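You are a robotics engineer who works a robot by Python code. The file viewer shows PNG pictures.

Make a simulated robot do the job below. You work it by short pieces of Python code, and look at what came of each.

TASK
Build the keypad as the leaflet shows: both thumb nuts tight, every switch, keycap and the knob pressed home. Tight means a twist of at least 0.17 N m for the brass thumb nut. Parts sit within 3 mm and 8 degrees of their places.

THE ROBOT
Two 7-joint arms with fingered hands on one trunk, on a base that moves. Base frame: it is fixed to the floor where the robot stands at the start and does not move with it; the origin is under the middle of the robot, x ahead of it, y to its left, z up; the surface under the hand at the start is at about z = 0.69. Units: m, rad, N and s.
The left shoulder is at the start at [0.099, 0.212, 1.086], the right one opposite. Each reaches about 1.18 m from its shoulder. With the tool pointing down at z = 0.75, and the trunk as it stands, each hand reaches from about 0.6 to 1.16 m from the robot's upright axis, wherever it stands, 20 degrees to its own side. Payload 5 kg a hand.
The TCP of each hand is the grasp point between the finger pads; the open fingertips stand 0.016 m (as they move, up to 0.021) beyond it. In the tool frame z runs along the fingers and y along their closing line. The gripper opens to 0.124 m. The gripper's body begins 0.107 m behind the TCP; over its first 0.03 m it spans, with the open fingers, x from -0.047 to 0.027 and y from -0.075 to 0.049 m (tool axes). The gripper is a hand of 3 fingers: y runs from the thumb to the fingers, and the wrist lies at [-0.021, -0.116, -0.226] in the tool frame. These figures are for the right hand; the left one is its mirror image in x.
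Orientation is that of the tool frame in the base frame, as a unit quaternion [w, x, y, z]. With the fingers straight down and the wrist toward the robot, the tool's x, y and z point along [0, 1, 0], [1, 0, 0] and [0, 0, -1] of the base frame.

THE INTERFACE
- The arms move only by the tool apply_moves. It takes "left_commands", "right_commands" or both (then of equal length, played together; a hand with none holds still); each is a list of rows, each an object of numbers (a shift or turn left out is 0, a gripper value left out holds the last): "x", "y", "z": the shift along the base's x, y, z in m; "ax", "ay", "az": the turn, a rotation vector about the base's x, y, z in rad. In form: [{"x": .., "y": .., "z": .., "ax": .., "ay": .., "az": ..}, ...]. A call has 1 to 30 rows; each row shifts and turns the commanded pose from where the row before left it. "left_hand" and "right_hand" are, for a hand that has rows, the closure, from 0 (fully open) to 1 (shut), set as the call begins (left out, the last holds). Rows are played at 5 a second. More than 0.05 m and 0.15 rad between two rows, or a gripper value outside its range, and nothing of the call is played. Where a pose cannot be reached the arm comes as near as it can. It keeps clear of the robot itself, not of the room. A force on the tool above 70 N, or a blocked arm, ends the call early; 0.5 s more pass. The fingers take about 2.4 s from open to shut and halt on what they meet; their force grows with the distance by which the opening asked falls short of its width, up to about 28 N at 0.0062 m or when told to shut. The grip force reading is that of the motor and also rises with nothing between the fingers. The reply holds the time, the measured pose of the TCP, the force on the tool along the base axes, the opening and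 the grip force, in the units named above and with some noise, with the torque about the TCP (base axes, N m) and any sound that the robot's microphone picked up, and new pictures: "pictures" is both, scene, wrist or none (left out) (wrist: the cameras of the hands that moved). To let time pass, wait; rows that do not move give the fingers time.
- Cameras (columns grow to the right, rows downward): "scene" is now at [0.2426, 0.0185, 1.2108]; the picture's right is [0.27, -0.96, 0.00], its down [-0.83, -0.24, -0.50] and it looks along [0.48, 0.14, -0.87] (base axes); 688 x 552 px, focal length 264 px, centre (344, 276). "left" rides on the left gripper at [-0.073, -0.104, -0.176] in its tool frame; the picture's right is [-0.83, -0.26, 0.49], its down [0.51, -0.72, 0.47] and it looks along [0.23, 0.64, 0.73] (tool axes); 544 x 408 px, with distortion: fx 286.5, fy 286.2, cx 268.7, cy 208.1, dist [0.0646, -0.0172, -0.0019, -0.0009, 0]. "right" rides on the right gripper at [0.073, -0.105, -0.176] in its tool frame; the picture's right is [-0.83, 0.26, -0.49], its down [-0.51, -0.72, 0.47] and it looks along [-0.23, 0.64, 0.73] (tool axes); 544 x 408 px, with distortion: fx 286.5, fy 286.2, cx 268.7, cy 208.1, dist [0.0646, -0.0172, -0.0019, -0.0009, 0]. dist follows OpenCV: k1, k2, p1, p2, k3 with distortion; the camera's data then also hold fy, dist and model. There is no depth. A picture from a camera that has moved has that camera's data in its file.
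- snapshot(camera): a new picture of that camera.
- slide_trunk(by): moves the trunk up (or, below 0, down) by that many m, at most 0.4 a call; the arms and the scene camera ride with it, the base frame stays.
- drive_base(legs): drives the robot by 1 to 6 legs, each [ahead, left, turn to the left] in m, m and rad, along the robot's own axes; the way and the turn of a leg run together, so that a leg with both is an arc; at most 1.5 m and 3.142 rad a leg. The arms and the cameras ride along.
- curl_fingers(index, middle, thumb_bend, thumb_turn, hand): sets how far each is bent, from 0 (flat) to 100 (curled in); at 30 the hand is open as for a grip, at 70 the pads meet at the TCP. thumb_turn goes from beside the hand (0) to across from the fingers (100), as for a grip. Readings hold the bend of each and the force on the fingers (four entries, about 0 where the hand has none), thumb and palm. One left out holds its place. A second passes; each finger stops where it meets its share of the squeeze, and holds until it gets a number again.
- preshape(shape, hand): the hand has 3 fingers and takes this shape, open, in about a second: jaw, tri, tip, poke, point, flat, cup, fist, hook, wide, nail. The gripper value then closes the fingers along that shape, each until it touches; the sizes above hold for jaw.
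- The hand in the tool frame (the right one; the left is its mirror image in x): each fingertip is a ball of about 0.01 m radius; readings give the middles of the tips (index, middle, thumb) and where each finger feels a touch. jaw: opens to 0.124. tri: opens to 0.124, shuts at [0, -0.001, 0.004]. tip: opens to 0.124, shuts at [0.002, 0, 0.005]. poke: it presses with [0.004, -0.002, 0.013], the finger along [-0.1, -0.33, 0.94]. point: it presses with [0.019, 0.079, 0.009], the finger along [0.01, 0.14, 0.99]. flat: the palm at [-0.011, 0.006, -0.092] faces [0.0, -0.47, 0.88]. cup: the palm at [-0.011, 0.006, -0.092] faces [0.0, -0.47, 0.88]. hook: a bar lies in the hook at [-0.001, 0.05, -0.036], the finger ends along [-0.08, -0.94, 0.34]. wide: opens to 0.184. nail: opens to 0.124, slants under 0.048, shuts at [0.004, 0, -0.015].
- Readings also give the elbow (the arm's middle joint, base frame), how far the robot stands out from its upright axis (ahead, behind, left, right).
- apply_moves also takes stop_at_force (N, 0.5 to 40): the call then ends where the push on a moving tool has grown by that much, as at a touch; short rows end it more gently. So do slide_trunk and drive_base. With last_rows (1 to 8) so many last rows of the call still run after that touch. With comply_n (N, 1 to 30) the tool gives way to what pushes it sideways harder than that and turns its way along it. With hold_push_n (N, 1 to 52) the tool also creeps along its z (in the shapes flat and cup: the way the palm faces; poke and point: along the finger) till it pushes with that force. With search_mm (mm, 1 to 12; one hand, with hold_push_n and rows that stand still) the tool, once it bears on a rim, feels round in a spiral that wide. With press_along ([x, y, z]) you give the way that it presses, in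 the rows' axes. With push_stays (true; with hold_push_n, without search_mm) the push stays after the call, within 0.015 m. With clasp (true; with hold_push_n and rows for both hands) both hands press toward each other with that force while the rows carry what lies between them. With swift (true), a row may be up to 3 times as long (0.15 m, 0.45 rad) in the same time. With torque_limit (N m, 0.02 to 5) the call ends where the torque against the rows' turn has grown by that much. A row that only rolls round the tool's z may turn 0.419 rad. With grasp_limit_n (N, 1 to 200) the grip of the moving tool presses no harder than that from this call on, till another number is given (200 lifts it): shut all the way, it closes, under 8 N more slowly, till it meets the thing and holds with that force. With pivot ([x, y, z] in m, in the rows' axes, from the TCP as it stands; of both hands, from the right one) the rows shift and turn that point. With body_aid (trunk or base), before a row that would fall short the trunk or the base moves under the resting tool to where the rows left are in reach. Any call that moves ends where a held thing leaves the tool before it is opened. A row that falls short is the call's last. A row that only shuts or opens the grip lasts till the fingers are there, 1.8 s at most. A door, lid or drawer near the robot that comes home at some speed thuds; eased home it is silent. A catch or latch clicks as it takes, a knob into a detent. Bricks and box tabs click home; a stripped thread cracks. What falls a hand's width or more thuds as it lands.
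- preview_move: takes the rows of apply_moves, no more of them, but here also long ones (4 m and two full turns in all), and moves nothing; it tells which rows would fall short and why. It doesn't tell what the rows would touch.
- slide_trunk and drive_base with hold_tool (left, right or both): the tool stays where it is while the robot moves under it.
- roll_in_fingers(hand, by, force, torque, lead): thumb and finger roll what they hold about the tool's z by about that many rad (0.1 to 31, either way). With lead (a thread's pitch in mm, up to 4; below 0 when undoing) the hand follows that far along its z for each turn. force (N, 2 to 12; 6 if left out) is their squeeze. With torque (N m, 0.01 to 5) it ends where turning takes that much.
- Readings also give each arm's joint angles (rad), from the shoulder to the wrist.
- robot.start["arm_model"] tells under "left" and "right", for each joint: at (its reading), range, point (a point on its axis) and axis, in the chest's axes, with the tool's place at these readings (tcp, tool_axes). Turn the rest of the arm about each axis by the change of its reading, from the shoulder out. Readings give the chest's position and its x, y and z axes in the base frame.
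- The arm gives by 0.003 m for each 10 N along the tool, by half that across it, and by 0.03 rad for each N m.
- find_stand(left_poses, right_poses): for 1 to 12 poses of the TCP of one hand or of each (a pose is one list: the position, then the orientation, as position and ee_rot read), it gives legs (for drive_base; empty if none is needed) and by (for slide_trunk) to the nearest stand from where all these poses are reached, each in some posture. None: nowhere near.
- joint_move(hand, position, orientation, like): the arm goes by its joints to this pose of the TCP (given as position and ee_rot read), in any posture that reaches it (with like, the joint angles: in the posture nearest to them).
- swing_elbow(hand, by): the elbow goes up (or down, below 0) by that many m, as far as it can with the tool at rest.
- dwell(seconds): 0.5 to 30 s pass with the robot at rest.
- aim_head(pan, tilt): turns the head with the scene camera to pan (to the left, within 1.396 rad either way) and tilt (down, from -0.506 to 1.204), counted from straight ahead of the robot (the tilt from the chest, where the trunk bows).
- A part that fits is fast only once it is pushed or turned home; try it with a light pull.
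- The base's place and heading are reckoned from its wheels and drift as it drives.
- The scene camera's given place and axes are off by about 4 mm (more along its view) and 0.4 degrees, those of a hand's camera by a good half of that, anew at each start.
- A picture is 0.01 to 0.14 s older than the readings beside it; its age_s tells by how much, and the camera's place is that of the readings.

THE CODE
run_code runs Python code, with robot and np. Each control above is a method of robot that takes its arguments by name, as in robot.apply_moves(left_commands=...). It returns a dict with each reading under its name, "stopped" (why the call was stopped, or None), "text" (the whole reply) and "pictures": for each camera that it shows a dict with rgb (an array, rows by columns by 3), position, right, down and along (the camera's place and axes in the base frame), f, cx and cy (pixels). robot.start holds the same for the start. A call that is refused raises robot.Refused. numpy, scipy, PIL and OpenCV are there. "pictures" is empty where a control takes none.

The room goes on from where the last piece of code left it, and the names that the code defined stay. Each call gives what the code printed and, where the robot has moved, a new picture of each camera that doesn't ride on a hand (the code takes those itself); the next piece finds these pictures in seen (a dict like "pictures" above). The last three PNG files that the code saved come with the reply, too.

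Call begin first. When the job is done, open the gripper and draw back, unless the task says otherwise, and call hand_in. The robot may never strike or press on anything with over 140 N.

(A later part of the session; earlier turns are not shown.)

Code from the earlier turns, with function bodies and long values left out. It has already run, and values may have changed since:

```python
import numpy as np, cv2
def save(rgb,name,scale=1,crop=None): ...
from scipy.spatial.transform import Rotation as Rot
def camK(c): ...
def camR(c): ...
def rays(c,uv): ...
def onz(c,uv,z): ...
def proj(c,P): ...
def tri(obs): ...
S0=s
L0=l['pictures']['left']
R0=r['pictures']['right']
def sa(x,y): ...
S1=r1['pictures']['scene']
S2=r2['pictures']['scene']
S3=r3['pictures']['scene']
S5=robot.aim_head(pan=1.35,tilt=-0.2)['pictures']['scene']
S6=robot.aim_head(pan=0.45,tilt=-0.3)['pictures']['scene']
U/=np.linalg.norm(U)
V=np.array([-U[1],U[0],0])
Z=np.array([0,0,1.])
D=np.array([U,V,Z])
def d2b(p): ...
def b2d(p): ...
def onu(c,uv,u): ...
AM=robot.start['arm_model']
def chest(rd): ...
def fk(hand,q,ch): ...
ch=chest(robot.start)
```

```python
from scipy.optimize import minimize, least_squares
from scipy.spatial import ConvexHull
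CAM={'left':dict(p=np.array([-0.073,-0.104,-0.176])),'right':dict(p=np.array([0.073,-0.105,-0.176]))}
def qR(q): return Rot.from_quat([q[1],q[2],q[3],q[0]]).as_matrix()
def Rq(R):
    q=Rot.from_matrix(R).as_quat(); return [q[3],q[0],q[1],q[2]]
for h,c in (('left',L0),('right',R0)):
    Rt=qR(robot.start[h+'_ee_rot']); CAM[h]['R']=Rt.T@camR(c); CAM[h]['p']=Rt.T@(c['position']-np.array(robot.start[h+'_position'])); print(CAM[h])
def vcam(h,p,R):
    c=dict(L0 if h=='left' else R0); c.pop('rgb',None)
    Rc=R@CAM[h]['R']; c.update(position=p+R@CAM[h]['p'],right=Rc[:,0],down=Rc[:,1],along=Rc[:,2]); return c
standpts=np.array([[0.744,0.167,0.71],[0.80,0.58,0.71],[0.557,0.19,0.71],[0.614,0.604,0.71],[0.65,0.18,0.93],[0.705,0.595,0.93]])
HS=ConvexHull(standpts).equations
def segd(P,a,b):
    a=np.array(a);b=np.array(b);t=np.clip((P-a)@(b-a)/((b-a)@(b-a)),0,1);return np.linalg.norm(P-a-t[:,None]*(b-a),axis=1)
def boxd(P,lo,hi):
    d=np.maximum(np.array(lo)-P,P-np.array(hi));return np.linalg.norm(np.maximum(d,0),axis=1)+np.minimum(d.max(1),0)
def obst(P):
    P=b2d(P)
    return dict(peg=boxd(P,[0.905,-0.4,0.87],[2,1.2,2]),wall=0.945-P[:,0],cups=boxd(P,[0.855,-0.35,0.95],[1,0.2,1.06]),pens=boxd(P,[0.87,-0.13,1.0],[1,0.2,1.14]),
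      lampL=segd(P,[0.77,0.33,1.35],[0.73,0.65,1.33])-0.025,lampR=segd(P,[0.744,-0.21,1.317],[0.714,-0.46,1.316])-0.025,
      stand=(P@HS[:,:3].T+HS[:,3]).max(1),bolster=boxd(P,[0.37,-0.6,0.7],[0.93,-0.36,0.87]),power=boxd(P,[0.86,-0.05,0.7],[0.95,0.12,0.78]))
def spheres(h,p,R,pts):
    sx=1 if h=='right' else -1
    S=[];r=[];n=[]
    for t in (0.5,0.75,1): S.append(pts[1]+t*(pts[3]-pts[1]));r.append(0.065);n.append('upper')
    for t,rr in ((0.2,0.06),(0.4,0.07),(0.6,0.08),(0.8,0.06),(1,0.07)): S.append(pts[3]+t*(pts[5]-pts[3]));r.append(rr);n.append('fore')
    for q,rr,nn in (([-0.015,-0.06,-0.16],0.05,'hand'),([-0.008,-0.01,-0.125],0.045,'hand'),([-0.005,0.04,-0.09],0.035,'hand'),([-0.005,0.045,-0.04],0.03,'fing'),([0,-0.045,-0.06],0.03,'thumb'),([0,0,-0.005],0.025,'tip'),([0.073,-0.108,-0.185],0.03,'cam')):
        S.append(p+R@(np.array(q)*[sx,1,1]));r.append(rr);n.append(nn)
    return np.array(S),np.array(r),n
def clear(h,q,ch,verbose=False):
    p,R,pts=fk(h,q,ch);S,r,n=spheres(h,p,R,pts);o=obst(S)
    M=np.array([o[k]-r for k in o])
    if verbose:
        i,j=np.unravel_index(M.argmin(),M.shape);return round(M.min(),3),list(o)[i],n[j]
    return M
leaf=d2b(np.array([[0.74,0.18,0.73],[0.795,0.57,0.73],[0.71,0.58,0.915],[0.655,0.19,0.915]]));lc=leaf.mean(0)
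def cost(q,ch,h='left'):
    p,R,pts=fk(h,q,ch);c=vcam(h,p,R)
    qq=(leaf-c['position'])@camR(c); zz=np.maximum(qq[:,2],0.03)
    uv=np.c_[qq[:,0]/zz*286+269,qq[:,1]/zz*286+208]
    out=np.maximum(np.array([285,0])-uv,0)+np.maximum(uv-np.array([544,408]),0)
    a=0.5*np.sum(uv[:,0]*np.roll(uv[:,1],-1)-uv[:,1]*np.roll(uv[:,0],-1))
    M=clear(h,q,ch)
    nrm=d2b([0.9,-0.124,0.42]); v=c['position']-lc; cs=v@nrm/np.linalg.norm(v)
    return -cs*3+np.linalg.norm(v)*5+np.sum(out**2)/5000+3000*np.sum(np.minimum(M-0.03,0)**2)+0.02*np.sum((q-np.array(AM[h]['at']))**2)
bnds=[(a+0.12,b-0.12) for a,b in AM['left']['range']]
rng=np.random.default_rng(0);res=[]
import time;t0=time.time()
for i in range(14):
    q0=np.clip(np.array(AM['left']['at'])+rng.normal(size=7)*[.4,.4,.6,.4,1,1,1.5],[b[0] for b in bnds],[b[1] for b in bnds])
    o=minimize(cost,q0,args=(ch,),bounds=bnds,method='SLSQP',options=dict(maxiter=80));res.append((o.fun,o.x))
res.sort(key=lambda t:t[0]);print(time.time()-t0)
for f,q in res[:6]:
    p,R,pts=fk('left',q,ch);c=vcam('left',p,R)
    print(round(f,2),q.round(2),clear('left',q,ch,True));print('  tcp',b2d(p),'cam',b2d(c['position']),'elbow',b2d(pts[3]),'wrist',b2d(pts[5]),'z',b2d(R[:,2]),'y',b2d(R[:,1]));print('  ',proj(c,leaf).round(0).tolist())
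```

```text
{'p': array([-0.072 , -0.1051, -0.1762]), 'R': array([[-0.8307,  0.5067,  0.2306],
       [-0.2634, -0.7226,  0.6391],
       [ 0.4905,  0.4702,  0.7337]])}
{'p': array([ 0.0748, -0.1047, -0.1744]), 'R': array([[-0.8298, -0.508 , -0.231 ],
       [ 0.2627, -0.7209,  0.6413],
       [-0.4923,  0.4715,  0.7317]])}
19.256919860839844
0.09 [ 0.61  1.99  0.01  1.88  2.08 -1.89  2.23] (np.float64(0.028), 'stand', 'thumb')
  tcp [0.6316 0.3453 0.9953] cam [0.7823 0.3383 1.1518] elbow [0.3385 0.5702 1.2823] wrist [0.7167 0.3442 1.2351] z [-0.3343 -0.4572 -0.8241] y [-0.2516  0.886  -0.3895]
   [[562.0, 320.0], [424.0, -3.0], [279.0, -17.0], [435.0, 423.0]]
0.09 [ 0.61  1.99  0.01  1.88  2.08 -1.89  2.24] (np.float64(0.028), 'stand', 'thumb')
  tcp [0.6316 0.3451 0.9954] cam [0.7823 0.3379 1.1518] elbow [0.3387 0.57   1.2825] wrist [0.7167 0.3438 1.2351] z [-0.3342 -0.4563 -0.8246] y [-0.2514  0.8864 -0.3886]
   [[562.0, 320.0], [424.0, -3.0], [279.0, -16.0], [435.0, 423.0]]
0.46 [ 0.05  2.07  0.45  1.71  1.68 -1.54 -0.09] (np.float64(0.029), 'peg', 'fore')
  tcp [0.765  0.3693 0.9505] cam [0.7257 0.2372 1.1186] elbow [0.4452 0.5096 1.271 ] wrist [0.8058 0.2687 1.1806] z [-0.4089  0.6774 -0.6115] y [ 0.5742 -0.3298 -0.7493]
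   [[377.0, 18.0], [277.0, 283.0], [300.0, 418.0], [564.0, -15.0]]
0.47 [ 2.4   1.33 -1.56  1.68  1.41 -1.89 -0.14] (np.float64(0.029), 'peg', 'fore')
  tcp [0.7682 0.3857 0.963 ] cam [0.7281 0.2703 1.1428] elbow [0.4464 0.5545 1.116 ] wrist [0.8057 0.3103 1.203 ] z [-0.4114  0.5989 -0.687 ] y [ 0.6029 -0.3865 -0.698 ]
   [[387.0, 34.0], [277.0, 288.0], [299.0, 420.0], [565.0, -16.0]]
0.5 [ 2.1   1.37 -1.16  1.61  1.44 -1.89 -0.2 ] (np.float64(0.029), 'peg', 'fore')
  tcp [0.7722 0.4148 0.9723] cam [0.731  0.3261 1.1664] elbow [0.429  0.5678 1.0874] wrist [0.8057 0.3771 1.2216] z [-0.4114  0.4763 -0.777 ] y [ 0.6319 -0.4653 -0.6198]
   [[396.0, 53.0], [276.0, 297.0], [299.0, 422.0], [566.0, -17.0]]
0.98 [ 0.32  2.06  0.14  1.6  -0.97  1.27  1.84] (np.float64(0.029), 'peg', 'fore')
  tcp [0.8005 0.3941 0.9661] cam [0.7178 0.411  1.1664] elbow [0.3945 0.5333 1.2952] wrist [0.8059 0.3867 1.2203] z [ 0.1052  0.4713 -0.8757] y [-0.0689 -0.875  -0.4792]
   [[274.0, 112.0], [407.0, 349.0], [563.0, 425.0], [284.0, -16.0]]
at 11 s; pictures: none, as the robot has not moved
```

```python
ST=dict(robot.start)
def upd(r):
    global ST
    if 'left_position' in r or 'right_position' in r: ST.update({k:v for k,v in r.items() if k!='pictures'})
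    return r
def pose(h): return np.array(ST[h+'_position'],float),qR(ST[h+'_ee_rot'])
def mkrows(dp,drot,step=0.03,astep=0.1,nmin=1):
    n=max(nmin,int(np.ceil(np.linalg.norm(dp)/step)),int(np.ceil(np.linalg.norm(drot)/astep)))
    return [dict(x=float(dp[0]/n),y=float(dp[1]/n),z=float(dp[2]/n),ax=float(drot[0]/n),ay=float(drot[1]/n),az=float(drot[2]/n)) for _ in range(n)]
def mv(h,rows,grip=None,**kw):
    a={h+'_commands':rows}
    if grip is not None: a[h+'_hand']=float(grip)
    r=upd(robot.apply_moves(**a,**kw))
    if r['stopped']: print('STOPPED:',r['stopped'])
    return r
def rowsto(h,p,R=None,step=0.03,astep=0.1):
    p0,R0_=pose(h)
    dr=np.zeros(3) if R is None else Rot.from_matrix(R@R0_.T).as_rotvec()
    return mkrows(np.array(p)-p0,dr,step,astep)
def goto(h,p,R=None,step=0.03,astep=0.1,grip=None,**kw):
    rows=rowsto(h,p,R,step,astep)
    for i in range(0,len(rows),30):
        r=mv(h,rows[i:i+30],grip,**kw)
        if r['stopped']: break
    return r
def info(h):
    p,R=pose(h)
    print(h,'t',ST['time_s'],'desk',b2d(p),'base',p,'F',ST[h+'_wrist_force'],'gap',ST[h+'_finger_gap'],'ff',ST[h+'_finger forces'],'elbow',b2d(ST[h+'_elbow']),'q',ST[h+'_joint angles'],clear(h,np.array(ST[h+'_joint angles']),chest(ST),True))
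def snap(h): return robot.snapshot(camera=h)['pictures'][h]
r=mv('left',[dict(z=0.02)]*2,grip=0.9); info('left')
r=upd(robot.swing_elbow(hand='left',by=0.2)); print(r['text'][:300]); info('left')
pv,Rv,_=fk('left',res[0][1],ch); pv=pv+[0,0,0.02]
print(robot.preview_move(left_commands=rowsto('left',pv,Rv))['text'])
```

```text
left t 11.6 desk [0.6658 0.1057 1.0231] base [0.5976 0.312  1.0231] F [-0.2, -0.4, 0.1] gap 0.0888 ff [0.0, 0.0, 0.1, 0.0, 0.0, 0.1] elbow [0.4908 0.4936 0.9621] q [1.531, 1.063, -0.304, 2.323, 1.19, -1.89, 0.833] (np.float64(0.047), 'stand', 'tip')
time_s: 15.5
left_position: [0.5977, 0.3118, 1.0229]
left_ee_rot: [0.0, 0.707, 0.708, 0.001]
left_wrist_force: [0.2, 0.0, -0.1]
left_ft_torque: [-0.06, -0.02, 0.01]
left_finger_gap: 0.0136
left_grasp_force: 0.0
left_shape: jaw
left_bend: [66.0, 66.0, 65.0, 100.0]
left_finger forces: [0.0, 0.1, 0.0, 
left t 15.5 desk [0.6658 0.1055 1.0229] base [0.5977 0.3118 1.0229] F [0.2, 0.0, -0.1] gap 0.0136 ff [0.0, 0.1, 0.0, 0.0, 0.0, 0.0] elbow [0.4152 0.5703 1.1632] q [2.88, 1.36, -1.876, 2.323, 1.389, -1.368, 0.983] (np.float64(0.047), 'stand', 'tip')
left hand would fall short: row 14, 15, 16, 17, 18, 19, 20, 21, 22 (row 14: joint 1, 6 at its end (1 is at the shoulder); short by 0.012 m and 0.105 rad; another posture of the arm reaches the last pose; with body_aid the robot looks for a place from which the rows are in reach)
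left fingertips at the last pose, as now bent (base frame): [[0.487, 0.541, 1.004], [0.468, 0.532, 1.014], [0.498, 0.514, 1.022]]
at 15 s; pictures: scene
```

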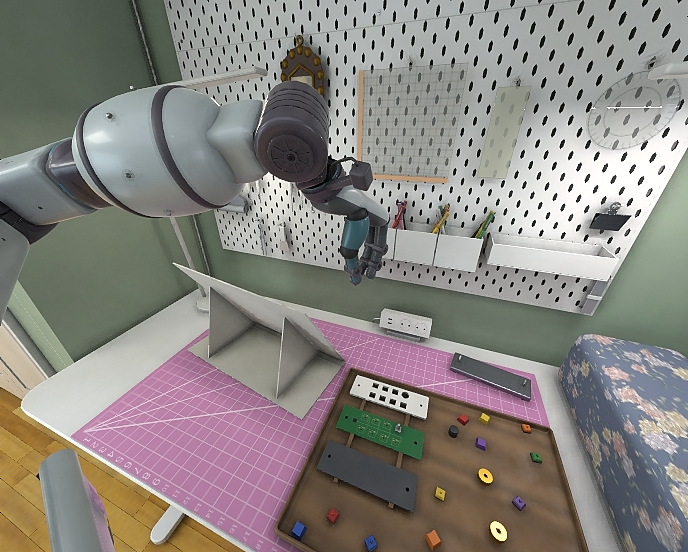

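```python
def opt(h,bn,ch,n=6,q0c=None,seed=0):
    rng=np.random.default_rng(seed);res=[]
    for i in range(n):
        q0=np.clip(np.array(q0c)+rng.normal(size=7)*[.3,.3,.4,.3,.5,.3,1.0],[b[0] for b in bn],[b[1] for b in bn])
        o=minimize(cost,q0,args=(ch,h),bounds=bn,method='SLSQP',options=dict(maxiter=60));res.append((o.fun,o.x))
    res.sort(key=lambda t:t[0])
    for f,q in res[:3]:
        p,R,pts=fk(h,q,ch);c=vcam(h,p,R)
        print(round(f,2),q.round(2),clear(h,q,ch,True));print('  tcp',b2d(p),'cam',b2d(c['position']),'elbow',b2d(pts[3]),'wrist',b2d(pts[5]),'z',b2d(R[:,2]),'y',b2d(R[:,1]));print('  ',proj(c,leaf).round(0).tolist())
    return res
ch=chest(ST)
bn=list(bnds);bn[0]=(1.5,2.85);bn[6]=(1.3,2.85)
resA=opt('left',bn,ch,5,[2.5,1.3,-1.6,1.9,1.5,-1.8,2.0])
```

```text
0.36 [ 1.5   1.78 -0.74  1.77  2.06 -1.89  2.2 ] (np.float64(0.029), 'stand', 'tip')
  tcp [0.6427 0.4094 0.9774] cam [0.7688 0.4824 1.1387] elbow [0.2723 0.6306 1.1569] wrist [0.6921 0.4995 1.2101] z [-0.1298 -0.7466 -0.6524] y [-0.3455  0.6508 -0.676 ]
   [[472.0, 304.0], [420.0, -13.0], [279.0, -12.0], [398.0, 422.0]]
0.66 [ 2.3   1.79 -1.44  1.79  2.   -1.89  2.21] (np.float64(0.028), 'stand', 'tip')
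  tcp [0.6401 0.4234 0.9631] cam [0.747  0.5212 1.1251] elbow [0.2441 0.6416 1.0854] wrist [0.6633 0.541  1.1874] z [-0.0305 -0.8194 -0.5722] y [-0.3165  0.551  -0.7721]
   [[441.0, 293.0], [410.0, -15.0], [282.0, -10.0], [385.0, 415.0]]
2.11 [ 2.85  0.74 -2.45  2.12  1.05 -1.89  1.3 ] (np.float64(0.029), 'cups', 'hand')
  tcp [0.747  0.1774 0.9223] cam [ 0.6593 -0.0185  0.9568] elbow [0.5521 0.3611 1.2882] wrist [ 0.6426 -0.0084  1.0611] z [-0.0562  0.8254 -0.5617] y [0.9939 0.0998 0.0471]
   [[492.0, 240.0], [339.0, 314.0], [258.0, 385.0], [310.0, 418.0]]
at 15 s; pictures: none, as the robot has not moved
```

```python
def pathclear(h,qa,qb,ch,n=10):
    return [clear(h,qa+(qb-qa)*t,ch,True) for t in np.linspace(0,1,n+1)]
qa=np.array(ST['left_joint angles']); qb=res[0][1].copy()
for q_ in (qb,resA[0][1]):
    for t in np.linspace(0,1,9):
        q=qa+(q_-qa)*t;p,R,pts=fk('left',q,ch);print(round(t,2),b2d(p),b2d(pts[5]),b2d(pts[3]),clear('left',q,ch,True))
    print()
```

```text
0.0 [0.6655 0.1057 1.0234] [0.5629 0.163  1.249 ] [0.4122 0.5707 1.163 ] (np.float64(0.047), 'stand', 'tip')
0.12 [0.6629 0.1358 0.9888] [0.594  0.2016 1.2247] [0.397  0.5852 1.1231] (np.float64(0.018), 'stand', 'tip')
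0.25 [0.6573 0.1788 0.9604] [0.6174 0.2493 1.2015] [0.3684 0.6015 1.1002] (np.float64(-0.003), 'stand', 'tip')
0.38 [0.648  0.2298 0.9412] [0.6323 0.3002 1.1851] [0.3343 0.6163 1.0979] (np.float64(-0.013), 'stand', 'tip')
0.5 [0.6361 0.2816 0.9342] [0.6409 0.3465 1.1801] [0.3033 0.6263 1.1164] (np.float64(-0.025), 'stand', 'fing')
0.62 [0.625  0.326  0.9407] [0.6486 0.3801 1.1881] [0.2835 0.6284 1.152 ] (np.float64(-0.001), 'stand', 'hand')
0.75 [0.619  0.3549 0.958 ] [0.6616 0.3934 1.2058] [0.2811 0.6202 1.1979] (np.float64(0.028), 'stand', 'hand')
0.88 [0.6211 0.3622 0.9797] [0.6839 0.3817 1.2254] [0.2993 0.6006 1.245 ] (np.float64(0.042), 'stand', 'hand')
1.0 [0.631  0.3449 0.9968] [0.7159 0.3439 1.2366] [0.3376 0.5698 1.2833] (np.float64(0.028), 'lampL', 'fore')

0.0 [0.6655 0.1057 1.0234] [0.5629 0.163  1.249 ] [0.4122 0.5707 1.163 ] (np.float64(0.047), 'stand', 'tip')
0.12 [0.6706 0.1315 1.0025] [0.5959 0.1943 1.2374] [0.4034 0.5802 1.1359] (np.float64(0.031), 'stand', 'tip')
0.25 [0.6737 0.1634 0.9839] [0.6251 0.2324 1.2238] [0.3882 0.5907 1.115 ] (np.float64(0.019), 'stand', 'thumb')
0.38 [0.6743 0.2006 0.9683] [0.649  0.2761 1.2099] [0.3685 0.6014 1.1016] (np.float64(0.013), 'stand', 'tip')
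0.5 [0.6721 0.2421 0.957 ] [0.6668 0.3234 1.198 ] [0.346  0.6116 1.0965] (np.float64(0.001), 'stand', 'tip')
0.62 [0.6672 0.2861 0.9513] [0.6787 0.3721 1.1904] [0.3231 0.6204 1.1   ] (np.float64(-0.011), 'stand', 'tip')
0.75 [0.6599 0.3304 0.9524] [0.6857 0.4196 1.1892] [0.3019 0.627  1.1118] (np.float64(-0.019), 'stand', 'fing')
0.88 [0.6512 0.3724 0.961 ] [0.6894 0.463  1.1956] [0.2843 0.6306 1.1313] (np.float64(0.01), 'stand', 'tip')
1.0 [0.6427 0.4094 0.9774] [0.6921 0.4995 1.2101] [0.2723 0.6306 1.1569] (np.float64(0.029), 'stand', 'tip')
at 15 s; pictures: none, as the robot has not moved
```

```python
def plan(h,qa,qb,ch,n=6,m=0.04):
    bn=[(a+0.08,b-0.08) for a,b in AM[h]['range']];W=[qa]
    for k in range(1,n):
        qn=W[-1]+(qb-W[-1])/(n-k+1)
        f=lambda q:np.sum((q-qn)**2)+4000*np.sum(np.minimum(clear(h,q,ch)-m,0)**2)
        W.append(minimize(f,qn,bounds=bn,method='SLSQP').x)
    W.append(qb);return W
W=plan('left',qa,qb,ch,7,0.05)
for a,b in zip(W[:-1],W[1:]):
    p,R,pts=fk('left',b,ch);print(b.round(2),b2d(p),b2d(pts[5]),min(pathclear('left',a,b,ch,6)))
```

```text
[ 2.59  1.44 -1.57  2.19  1.46 -1.42  1.17] [0.7016 0.1466 1.0286] [0.6133 0.2207 1.2553] (np.float64(0.033), 'stand', 'thumb')
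[ 2.28  1.52 -1.29  2.11  1.56 -1.49  1.35] [0.707  0.2008 1.0071] [0.6414 0.2825 1.2388] (np.float64(0.05), 'stand', 'thumb')
[ 1.97  1.6  -1.01  2.03  1.65 -1.55  1.53] [0.709  0.2628 1.0027] [0.656  0.3474 1.2366] (np.float64(0.05), 'stand', 'thumb')
[ 1.68  1.69 -0.7   2.    1.72 -1.57  1.72] [0.7034 0.3018 1.0285] [0.6441 0.3843 1.2617] (np.float64(0.049), 'stand', 'tip')
[ 1.35  1.89 -0.45  2.    1.87 -1.74  1.9 ] [0.6362 0.3688 1.0442] [0.6213 0.4065 1.2953] (np.float64(0.018), 'stand', 'tip')
[ 0.95  1.92 -0.25  1.97  1.97 -1.81  2.07] [0.6168 0.3572 0.9882] [0.669  0.3745 1.2365] (np.float64(0.044), 'lampL', 'fore')
[ 0.61  1.99  0.01  1.88  2.08 -1.89  2.23] [0.631  0.3449 0.9968] [0.7159 0.3439 1.2366] (np.float64(0.028), 'lampL', 'fore')
at 15 s; pictures: none, as the robot has not moved
```

```python
def jm(h,q):
    p,R,pts=fk(h,q,chest(ST))
    r=upd(robot.joint_move(hand=h,position=p.tolist(),orientation=[float(x) for x in Rq(R)],like=[float(x) for x in q]))
    if r['stopped']: print('STOPPED',r['stopped'])
    return r
for q in W[1:5]:
    r=jm('left',q); info('left')
    if r['stopped'] or np.abs(np.array(ST['left_joint angles'])-q).max()>0.3: print('deviation');break
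c=snap('left');save(c['rgb'],'l.png',2)
```

```text
left t 17.7 desk [0.7016 0.148  1.029 ] base [0.6181 0.3634 1.029 ] F [-0.7, -0.1, 0.0] gap 0.0136 ff [0.0, 0.0, 0.0, 0.1, 0.0, 0.0] elbow [0.3995 0.5838 1.1178] q [2.545, 1.436, -1.511, 2.194, 1.463, -1.438, 1.169] (np.float64(0.049), 'stand', 'thumb')
left t 19.6 desk [0.7062 0.2013 1.0011] base [0.6055 0.4154 1.0011] F [-0.9, -0.2, -1.4] gap 0.0136 ff [0.0, 0.0, 0.1, 0.0, 0.1, 0.0] elbow [0.3615 0.6024 1.0975] q [2.503, 1.524, -1.515, 2.112, 1.564, -1.484, 1.347] (np.float64(0.048), 'stand', 'thumb')
left t 22.1 desk [0.7093 0.2625 0.993 ] base [0.589  0.4744 0.993 ] F [0.3, 0.5, -0.7] gap 0.0136 ff [0.0, 0.0, 0.1, 0.0, 0.0, 0.0] elbow [0.3336 0.6179 1.0938] q [2.461, 1.599, -1.499, 2.032, 1.637, -1.555, 1.529] (np.float64(0.047), 'stand', 'tip')
deviation
at 22 s; pictures: scene, l.png
```

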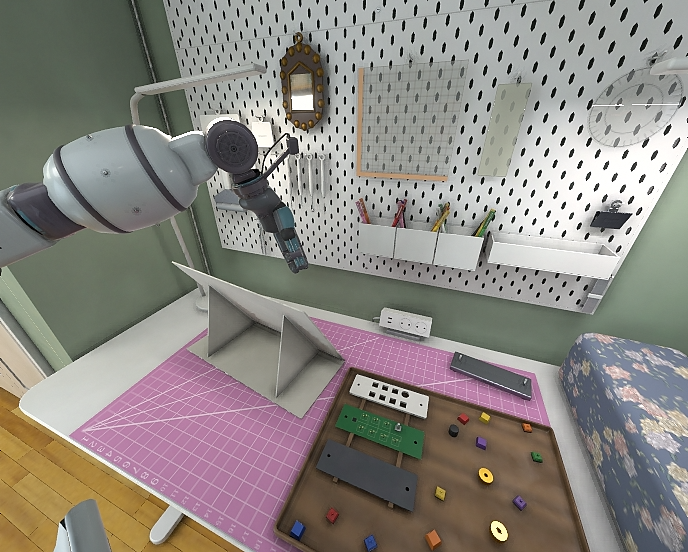

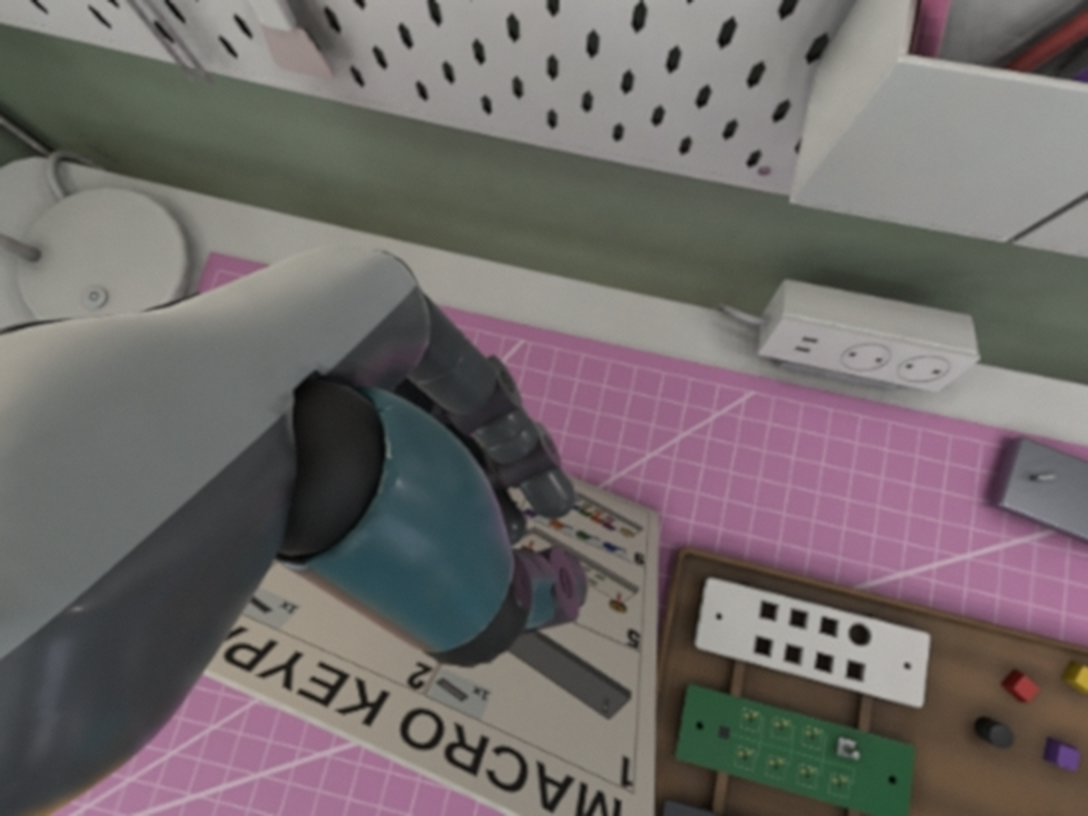

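```python
L1=c; S7=seen['scene']
P,e=tri([(S0,(248,208)),(L0,(608/2,637/2)),(L1,(660/2,510/2)),(S7,(347,359))]);print(b2d(P),e)
# top edge: plane through L1 camera and two edge pixels, intersect with scene rays of top corners
a,b=rays(L1,[(210/2,681/2),(518/2,812/2)]);n=np.cross(a,b)
for c_,uv in ((S7,(172,262)),(S0,(164.5,155)),(S7,(283,304))):
    v=rays(c_,[uv])[0];t=(L1['position']-c_['position'])@n/(v@n);print(b2d(c_['position']+t*v))
print(b2d(onz(S7,[(188,349),(302,418),(347,359)],0.712)))
print('cup corner',b2d(tri([(L1,(790/2,203/2)),(S7,(360,252))])[0]),b2d(tri([(L1,(903/2,55/2)),(S7,(358,224))])[0]))
print('power',b2d(tri([(S0,(324,138)),(L0,(607/2,322/2)),(L1,(968/2,314/2))])[0]))
save(S7['rgb'],'a.png',3,(150,130,450,430))
```

```text
[0.7457 0.1655 0.7035] [array([0.6, 0.1]), array([-1.8, -3.5]), array([-0.1,  1.6]), array([-1.5,  0.7])]
[0.6527 0.5952 0.9664]
[0.6013 0.191  0.9606]
[0.6066 0.2425 0.9586]
[[0.6124 0.5922 0.712 ]
 [0.5497 0.1898 0.712 ]
 [0.7421 0.1597 0.712 ]]
cup corner [0.8857 0.182  0.9624] [0.8839 0.1854 1.0435]
power [ 0.9591 -0.0348  0.7475]
at 22 s; pictures: a.png
```

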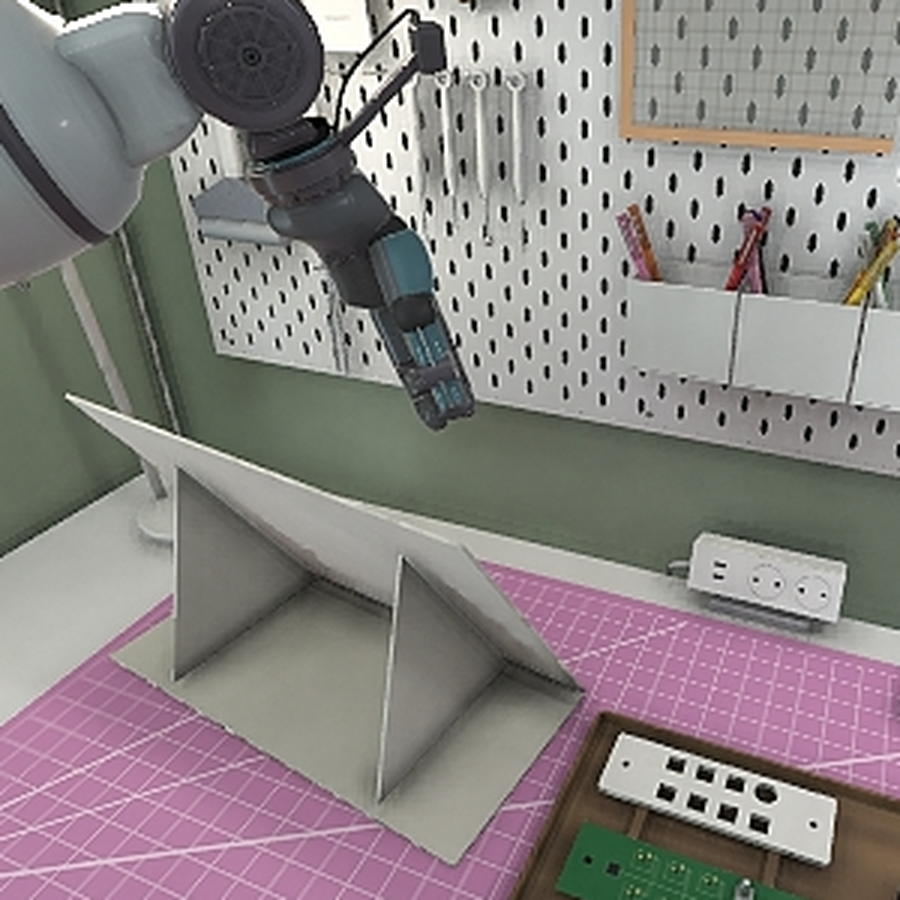

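```python
standpts=np.array([[0.746,0.16,0.70],[0.805,0.57,0.70],[0.55,0.188,0.70],[0.61,0.597,0.70],[0.598,0.183,0.967],[0.657,0.598,0.967]])
HS=ConvexHull(standpts).equations
LA=np.array([0.745,0.163,0.708]);LS=np.array([0.058,0.408,0]);LT=np.array([0.600,0.186,0.962])-LA
def lp(s_,t_): return d2b(LA+s_*LS+t_*LT)
nrm=d2b(np.cross(LS,LT));nrm/=np.linalg.norm(nrm);print(b2d(nrm))
def obst(P):
    P=b2d(P)
    return dict(peg=boxd(P,[0.915,-0.4,0.87],[2,1.2,2]),wall=0.95-P[:,0],cups=boxd(P,[0.86,-0.35,0.95],[1,0.19,1.05]),pens=boxd(P,[0.875,-0.13,1.0],[1,0.21,1.12]),
      lampL=segd(P,[0.77,0.33,1.35],[0.73,0.65,1.33])-0.025,lampR=segd(P,[0.744,-0.21,1.317],[0.714,-0.46,1.316])-0.025,
      stand=(P@HS[:,:3].T+HS[:,3]).max(1),bolster=boxd(P,[0.37,-0.6,0.7],[0.93,-0.36,0.87]),power=boxd(P,[0.88,-0.05,0.7],[0.95,0.13,0.78]))
def mkcost(s0,s1,t0,t1):
    G=np.array([lp(a,b) for a in (s0,(s0+s1)/2,s1) for b in (t0,(t0+t1)/2,t1)])
    def cost(q,ch,h):
        p,R,pts=fk(h,q,ch);c=vcam(h,p,R)
        d=G-c['position'];qq=d@camR(c); zz=np.maximum(qq[:,2],0.03)
        uv=np.c_[qq[:,0]/zz*286+269,qq[:,1]/zz*286+208]
        if h=='right': uv[:,0]=544-uv[:,0]
        out=np.maximum(np.array([295,10])-uv,0)+np.maximum(uv-np.array([534,398]),0)
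        dist=np.linalg.norm(d,axis=1);cs=-(d@nrm)/dist
        res=cs/dist*0.286  # px/mm in the worst direction
        M=clear(h,q,ch)
        return -res.mean()*3-res.min()*3+np.sum(out**2)/3000+4000*np.sum(np.minimum(M-0.025,0)**2)
    return cost,G
def opt(h,bn,ch,reg,q0c,n=4,seed=0):
    cost,G=mkcost(*reg)
    rng=np.random.default_rng(seed);res=[]
    for i in range(n):
        q0=np.clip(np.array(q0c)+rng.normal(size=7)*[.3,.3,.4,.3,.5,.3,.7]*(i>0),[b[0] for b in bn],[b[1] for b in bn])
        o=minimize(cost,q0,args=(ch,h),bounds=bn,method='SLSQP',options=dict(maxiter=60));res.append((o.fun,o.x))
    res.sort(key=lambda t:t[0])
    for f,q in res[:2]:
        p,R,pts=fk(h,q,ch);c=vcam(h,p,R)
        print(round(f,2),q.round(2),clear(h,q,ch,True));print('  tcp',b2d(p),'cam',b2d(c['position']),'elbow',b2d(pts[3]),'wrist',b2d(pts[5]),'z',b2d(R[:,2]),'y',b2d(R[:,1]))
    return res
ch=chest(ST)
bn=[(a+0.1,b-0.1) for a,b in AM['left']['range']]
rA=opt('left',bn,ch,(0.02,0.5,0.05,0.8),[2.3,1.79,-1.44,1.79,2.0,-1.89,2.21])
rB=opt('left',bn,ch,(0.5,0.98,0.05,0.8),[2.3,1.79,-1.44,1.79,2.0,-1.89,2.21])
bnr=[(a+0.1,b-0.1) for a,b in AM['right']['range']]
for sh in ([0,0,0],[-0.1,0.25,0]):
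    ch2=(ch[0]+d2b(sh),ch[1]); print(sh)
    rC=opt('right',bnr,ch2,(0.02,0.5,0.05,0.8),[1.8,1.9,-1,1.0,-1.5,1.5,0],n=6)
```

```text
[ 0.8572 -0.1219  0.5004]
-2.8 [ 0.41  2.41 -0.22  1.79  2.24 -1.38  1.21] (np.float64(0.026), 'stand', 'tip')
  tcp [0.6729 0.3614 0.9749] cam [0.7931 0.2831 1.1382] elbow [0.3728 0.4402 1.4189] wrist [0.7547 0.3452 1.2152] z [-0.6172 -0.2522 -0.7452] y [ 0.3679  0.7448 -0.5567]
-2.6 [ 0.6   2.07 -0.22  1.73  2.07 -1.42  1.1 ] (np.float64(0.023), 'stand', 'fore')
  tcp [0.6933 0.3963 0.9452] cam [0.7872 0.352  1.1361] elbow [0.3376 0.5567 1.3052] wrist [0.7477 0.4338 1.1909] z [-0.5596 -0.3815 -0.7357] y [ 0.4979  0.5549 -0.6664]
-3.44 [ 0.28  2.35 -0.19  1.66  2.02 -1.68  2.08] (np.float64(0.023), 'peg', 'cam')
  tcp [0.696  0.4689 0.9578] cam [0.8566 0.4102 1.092 ] elbow [0.4124 0.448  1.3834] wrist [0.7963 0.3785 1.1734] z [-0.3675 -0.1144 -0.9229] y [-0.312   0.95    0.0065]
-2.75 [ 0.65  2.   -0.27  1.47  1.82 -1.6   0.89] (np.float64(0.024), 'stand', 'fore')
  tcp [0.7078 0.5712 0.9637] cam [0.808  0.4899 1.1386] elbow [0.3317 0.575  1.2749] wrist [0.7697 0.5583 1.2101] z [-0.5801 -0.2299 -0.7813] y [ 0.4731  0.6858 -0.553 ]
[0, 0, 0]
-3.08 [ 2.7  -0.28 -2.09  1.16 -0.43  1.48 -1.2 ] (np.float64(0.02), 'stand', 'tip')
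  tcp [0.6577 0.1718 0.9423] cam [0.8152 0.1621 1.0908] elbow [ 0.4645 -0.2077  1.2812] wrist [0.7623 0.098  1.1621] z [-0.5439  0.6282 -0.5562] y [ 0.0013 -0.6622 -0.7492]
-3.03 [ 2.01 -0.27 -1.09  1.08 -1.73  1.91 -1.53] (np.float64(0.024), 'pens', 'fore')
  tcp [0.7155 0.1691 0.9241] cam [0.8154 0.1835 1.1159] elbow [ 0.5021 -0.2237  1.011 ] wrist [0.7868 0.0847 1.1533] z [-0.6347  0.4695 -0.6136] y [ 0.5145 -0.3357 -0.789 ]
[-0.1, 0.25, 0]
-3.35 [ 2.49 -0.15 -2.02  0.78 -0.81  1.91 -1.77] (np.float64(0.025), 'pens', 'cam')
  tcp [0.6607 0.1931 0.951 ] cam [0.8185 0.235  1.0936] elbow [ 0.391  -0.0281  1.2009] wrist [0.7919 0.1575 1.1661] z [-0.7382  0.4182 -0.5292] y [ 0.1859 -0.6279 -0.7556]
-2.62 [ 1.93  0.28 -1.19  1.18 -1.01  1.88 -1.3 ] (np.float64(0.024), 'stand', 'tip')
  tcp [0.6033 0.1365 0.9087] cam [0.7779 0.0467 1.0004] elbow [ 0.328  -0.2223  0.9712] wrist [ 0.729  -0.0449  1.0351] z [-0.5481  0.8353 -0.0398] y [-0.1691 -0.1573 -0.9729]
at 22 s; pictures: none, as the robot has not moved
```

```python
def rectify(c,O,A,B,w,h_,interp=cv2.INTER_CUBIC):
    # O: top-left 3D corner, A: full right vector, B: full down vector
    X,Y=np.meshgrid((np.arange(w)+.5)/w,(np.arange(h_)+.5)/h_)
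    P=np.array(O)+X.reshape(-1,1)*np.array(A)+Y.reshape(-1,1)*np.array(B)
    K,d=camK(c);q=(P-np.array(c['position']))@camR(c)
    x=q[:,0]/q[:,2];y=q[:,1]/q[:,2];r2=x*x+y*y;k=1+d[0]*r2+d[1]*r2*r2
    xd=x*k+2*d[2]*x*y+d[3]*(r2+2*x*x);yd=y*k+d[2]*(r2+2*y*y)+2*d[3]*x*y
    u=xd*K[0,0]+K[0,2];v=yd*K[1,1]+K[1,2];bad=(q[:,2]<=0)|(r2>2.5);u[bad]=-10;v[bad]=-10
    return cv2.remap(np.asarray(c['rgb']),u.reshape(h_,w).astype(np.float32),v.reshape(h_,w).astype(np.float32),interp)
def leafview(c,s0=-0.03,s1=1.03,t0=-0.03,t1=1.03,ppm=2.6):
    return rectify(c,lp(s0,t1),lp(s1,t1)-lp(s0,t1),lp(s0,t0)-lp(s0,t1),int((s1-s0)*412*ppm),int((t1-t0)*293*ppm))
save(leafview(L1),'a.png')
qa=np.array(ST['left_joint angles']);print(clear('left',qa,ch,True))
bn2=list(bn);bn2[0]=(1.6,2.85)
rD=opt('left',bn2,ch,(0.02,0.6,0.05,0.8),[2.3,1.79,-1.44,1.79,2.0,-1.89,2.21])
bn2[1]=(1.7,2.45);bn2[0]=(-1,2.85)
rE=opt('left',bn2,ch,(0.1,0.9,0.05,0.4),rB[0][1])
```

```text
(np.float64(0.024), 'stand', 'fore')
-2.23 [ 1.6   1.63 -0.76  1.63  1.76 -1.91  1.24] (np.float64(0.024), 'stand', 'fore')
  tcp [0.6924 0.4403 0.959 ] cam [0.7948 0.426  1.1502] elbow [0.3276 0.6188 1.1062] wrist [0.7463 0.5072 1.1984] z [-0.5213 -0.515  -0.6804] y [ 0.4116  0.5467 -0.7291]
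-2.23 [ 1.6   1.63 -0.76  1.63  1.76 -1.91  1.24] (np.float64(0.024), 'stand', 'fore')
  tcp [0.6924 0.4403 0.959 ] cam [0.7948 0.426  1.1502] elbow [0.3276 0.6188 1.1062] wrist [0.7463 0.5072 1.1984] z [-0.5213 -0.5149 -0.6804] y [ 0.4116  0.5467 -0.7291]
-3.06 [ 0.23  2.45 -0.21  1.74  2.48 -1.24  2.22] (np.float64(0.023), 'peg', 'cam')
  tcp [0.7371 0.3204 0.9034] cam [0.859  0.355  1.0801] elbow [0.4271 0.4091 1.4037] wrist [0.7847 0.3344 1.153 ] z [-0.0484 -0.4964 -0.8667] y [-0.478   0.7734 -0.4162]
-2.33 [ 0.6   1.95 -0.04  1.83  1.77 -1.75  1.82] (np.float64(0.024), 'stand', 'tip')
  tcp [0.69   0.4052 0.9533] cam [0.8034 0.3452 1.1287] elbow [0.3429 0.5774 1.259 ] wrist [0.7328 0.3748 1.2022] z [-0.3509 -0.3104 -0.8834] y [ 0.1428  0.9147 -0.378 ]
at 22 s; pictures: a.png
```

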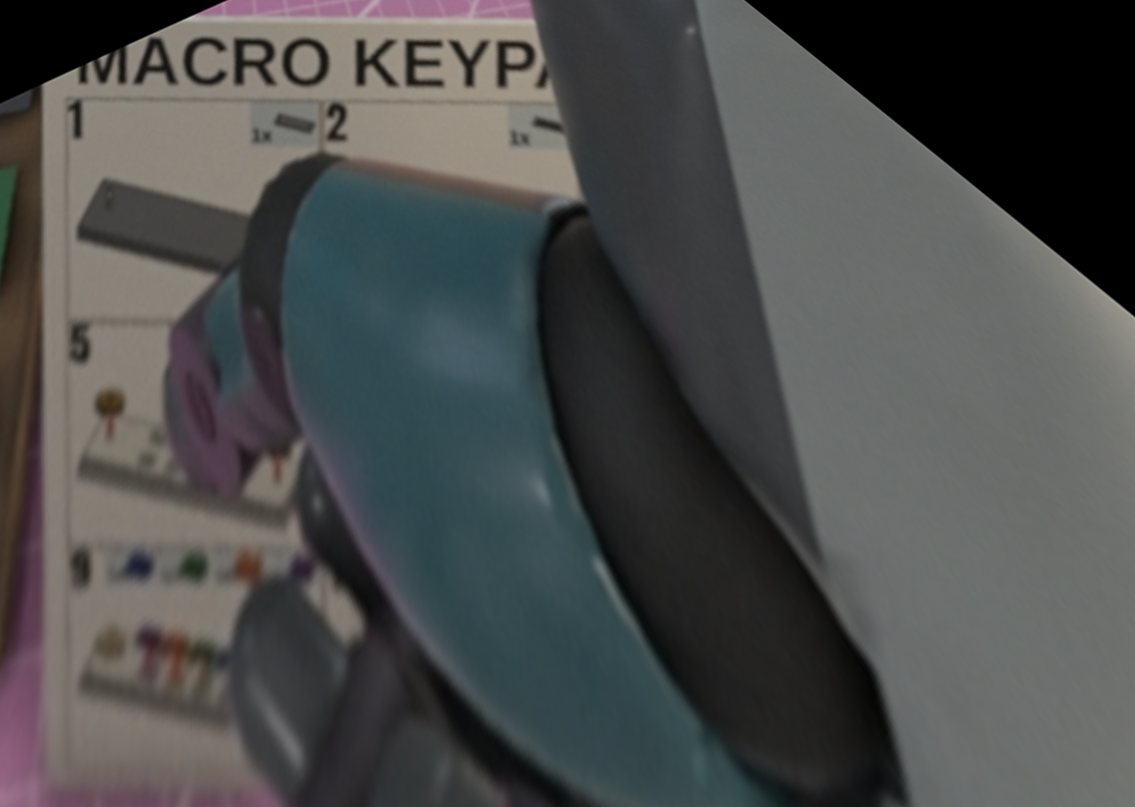

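```python
def plan2(h,qa,qb,ch,n=4,m=0.035):
    bn=[(a+0.08,b-0.08) for a,b in AM[h]['range']]*(n-1)
    x0=np.array([qa+(qb-qa)*k/n for k in range(1,n)]).ravel()
    def f(x):
        W=np.vstack([qa,x.reshape(-1,7),qb]);c=np.sum(np.diff(W,axis=0)**2)
        for a,b in zip(W[:-1],W[1:]):
            for t in (0.33,0.67,1): c+=1500*np.sum(np.minimum(clear(h,a+(b-a)*t,ch)-m,0)**2)
        return c
    x=minimize(f,x0,bounds=bn,method='SLSQP',options=dict(maxiter=40)).x
    W=np.vstack([qa,x.reshape(-1,7),qb])
    for a,b in zip(W[:-1],W[1:]):
        p,R,pts=fk(h,b,ch);print(b.round(2),b2d(p),b2d(pts[5]),b2d(pts[3]),min(pathclear(h,a,b,ch,8)))
    return W
qm=qa.copy();qm[0]-=1.7;qm[2]+=1.7;qm[1]=1.62
print(min(pathclear('left',qa,qm,ch)),b2d(fk('left',qm,ch)[0]),b2d(fk('left',qm,ch)[2][3]))
W=plan2('left',qa,rB[0][1],ch,n=4)
```

```text
(np.float64(0.024), 'stand', 'fore') [0.7141 0.2545 1.0057] [0.3439 0.6117 1.1186]
[ 2.02  1.67 -1.13  1.73  1.49 -1.5   1.61] [0.8022 0.4516 0.9831] [0.7095 0.497  1.2156] [0.3017 0.6276 1.102 ] (np.float64(0.024), 'stand', 'fore')
[ 1.46  2.34 -0.86  1.86  1.46 -1.53  1.72] [0.5529 0.7141 1.0897] [0.5182 0.6054 1.3171] [0.0758 0.5819 1.3117] (np.float64(0.0), 'stand', 'tip')
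[ 0.77  2.27 -0.39  1.91  1.61 -1.39  1.92] [0.7087 0.5136 1.007 ] [0.6788 0.4128 1.2387] [0.2754 0.5274 1.3818] (np.float64(0.016), 'stand', 'tip')
[ 0.28  2.35 -0.19  1.66  2.02 -1.68  2.08] [0.696  0.4689 0.9578] [0.7963 0.3785 1.1734] [0.4124 0.448  1.3834] (np.float64(0.023), 'peg', 'cam')
at 22 s; pictures: none, as the robot has not moved
```

```python
def ik(h,p,R,q0,ch,elb=None,we=0.3,wq=0.003):
    lo=np.array([a+0.05 for a,b in AM[h]['range']]);hi=np.array([b-0.05 for a,b in AM[h]['range']])
    def f(q):
        pp,RR,pts=fk(h,q,ch)
        e=[(pp-p)*10,Rot.from_matrix(RR@R.T).as_rotvec()*3,(q-q0)*wq]
        if elb is not None: e.append((pts[3]-elb)*we)
        return np.concatenate(e)
    o=least_squares(f,np.clip(q0,lo+1e-4,hi-1e-4),bounds=(lo,hi));pp,RR,pts=fk(h,o.x,ch)
    return o.x,np.linalg.norm(pp-p)+0.2*np.linalg.norm(Rot.from_matrix(RR@R.T).as_rotvec())
def cartplan(h,qa,qb,ch,n=5,bump=[0,0,0]):
    pa,Ra,ea=fk(h,qa,ch);pb,Rb,eb=fk(h,qb,ch);W=[qa];dr=Rot.from_matrix(Rb@Ra.T).as_rotvec()
    for k in range(1,n+1):
        t=k/n
        q,e=ik(h,pa+(pb-pa)*t+d2b(bump)*np.sin(np.pi*t),Rot.from_rotvec(dr*t).as_matrix()@Ra,W[-1]+(qb-W[-1])/(n-k+1),ch,ea[3]+(eb[3]-ea[3])*t)
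        p,R,pts=fk(h,q,ch);print(q.round(2),round(e,3),b2d(p),b2d(pts[5]),b2d(pts[3]),min(pathclear(h,W[-1],q,ch,8)));W.append(q)
    return W
W=cartplan('left',qm,rB[0][1],ch,6,[0,0,0.02])
```

```text
[ 0.71  1.71  0.22  2.    1.64 -1.65  1.66] 0.0 [0.7111 0.2902 1.0077] [0.6691 0.3261 1.256 ] [0.3411 0.6077 1.159 ] (np.float64(0.038), 'stand', 'fore')
[ 0.67  1.81  0.18  1.96  1.67 -1.72  1.78] 0.0 [0.7081 0.326  1.0071] [0.6849 0.326  1.2604] [0.3393 0.5978 1.2058] (np.float64(0.028), 'lampL', 'fore')
[ 0.62  1.94  0.1   1.9   1.72 -1.75  1.88] 0.0 [0.7051 0.3617 1.0018] [0.707  0.3296 1.2541] [0.3404 0.5784 1.2593] (np.float64(0.019), 'lampL', 'fore')
[ 0.54  2.09  0.01  1.84  1.8  -1.73  1.97] 0.0 [0.7021 0.3974 0.9911] [0.7341 0.3387 1.2365] [0.3499 0.5449 1.3152] (np.float64(0.019), 'lampL', 'fore')
[ 0.42  2.23 -0.1   1.76  1.9  -1.7   2.04] 0.0 [0.699  0.4332 0.9758] [0.7644 0.3546 1.2087] [0.374  0.4981 1.3613] (np.float64(0.023), 'lampL', 'fore')
[ 0.28  2.35 -0.19  1.66  2.02 -1.68  2.08] 0.0 [0.696  0.4689 0.9578] [0.7963 0.3785 1.1734] [0.4124 0.448  1.3834] (np.float64(0.023), 'peg', 'cam')
at 22 s; pictures: none, as the robot has not moved
```

```python
W=cartplan('left',qm,rB[0][1],ch,6,[0,0,0.008])
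LV=[]
qm2=W[1]
print(min(pathclear('left',qa,qm2,ch,20)))
for q in W[1:]:
    r=jm('left',q); info('left')
    if r['stopped'] or np.abs(np.array(ST['left_joint angles'])-q).max()>0.35: print('deviation');break
    LV.append(snap('left'))
c=snap('left');save(c['rgb'],'l.png',2);save(leafview(c),'a.png')
```

```text
[ 0.73  1.71  0.18  2.01  1.64 -1.64  1.66] 0.0 [0.7111 0.2902 1.0017] [0.6691 0.3261 1.25  ] [0.3398 0.6083 1.159 ] (np.float64(0.038), 'stand', 'fore')
[ 0.68  1.82  0.14  1.97  1.66 -1.7   1.78] 0.0 [0.7081 0.326  0.9967] [0.6849 0.326  1.25  ] [0.338  0.5981 1.2066] (np.float64(0.036), 'lampL', 'fore')
[ 0.62  1.95  0.08  1.91  1.71 -1.72  1.89] 0.0 [0.7051 0.3617 0.9898] [0.707  0.3296 1.2421] [0.3404 0.5777 1.2608] (np.float64(0.029), 'lampL', 'fore')
[ 0.53  2.09 -0.01  1.85  1.8  -1.71  1.98] 0.0 [0.7021 0.3974 0.9807] [0.7341 0.3387 1.2261] [0.3517 0.5435 1.3161] (np.float64(0.022), 'stand', 'fore')
[ 0.42  2.23 -0.1   1.76  1.9  -1.69  2.04] 0.0 [0.699  0.4332 0.9698] [0.7644 0.3546 1.2027] [0.3759 0.4972 1.3609] (np.float64(0.022), 'stand', 'fore')
[ 0.28  2.35 -0.19  1.66  2.02 -1.68  2.08] 0.0 [0.696  0.4689 0.9578] [0.7963 0.3785 1.1734] [0.4124 0.448  1.3834] (np.float64(0.023), 'peg', 'cam')
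(np.float64(0.02), 'stand', 'fore')
left t 28.3 desk [0.7107 0.291  1.0024] base [0.5813 0.5019 1.0024] F [-0.2, 0.2, 0.1] gap 0.0137 ff [0.0, 0.0, 0.0, 0.0, 0.0, 0.1] elbow [0.339  0.6065 1.1675] q [0.726, 1.721, 0.168, 2.005, 1.641, -1.625, 1.667] (np.float64(0.046), 'lampL', 'fore')
left t 29.4 desk [0.7063 0.3274 0.9976] base [0.5655 0.535  0.9976] F [1.1, 0.2, -0.2] gap 0.0137 ff [0.1, 0.0, 0.0, 0.0, 0.0, 0.1] elbow [0.3373 0.598  1.2023] q [0.682, 1.808, 0.143, 1.965, 1.658, -1.705, 1.78] (np.float64(0.035), 'lampL', 'fore')
left t 30.5 desk [0.7047 0.3635 0.9926] base [0.5525 0.5687 0.9926] F [0.7, 0.5, -0.6] gap 0.0137 ff [0.0, 0.0, 0.1, 0.0, 0.0, 0.1] elbow [0.3392 0.5774 1.2585] q [0.63, 1.946, 0.072, 1.913, 1.717, -1.721, 1.881] (np.float64(0.027), 'lampL', 'fore')
left t 31.7 desk [0.7008 0.3982 0.9795] base [0.5378 0.6004 0.9795] F [-0.8, 0.5, -0.4] gap 0.0137 ff [0.0, 0.0, 0.0, 0.0, 0.0, 0.0] elbow [0.3507 0.5439 1.3116] q [0.525, 2.087, -0.002, 1.845, 1.794, -1.714, 1.979] (np.float64(0.021), 'stand', 'fore')
left t 32.8 desk [0.6989 0.4341 0.9685] base [0.5246 0.6338 0.9685] F [0.2, 0.5, -0.1] gap 0.0137 ff [0.1, 0.0, 0.0, 0.0, 0.0, 0.0] elbow [0.3754 0.4997 1.3554] q [0.414, 2.22, -0.093, 1.759, 1.894, -1.698, 2.046] (np.float64(0.035), 'stand', 'tip')
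left t 33.9 desk [0.6949 0.4694 0.9602] base [0.5095 0.666  0.9602] F [-0.8, 0.0, 0.3] gap 0.0137 ff [0.1, 0.1, 0.1, 0.0, 0.0, 0.1] elbow [0.4113 0.4549 1.3802] q [0.288, 2.337, -0.18, 1.66, 2.011, -1.702, 2.087] (np.float64(0.022), 'stand', 'tip')
at 34 s; pictures: scene, l.png, a.png
```

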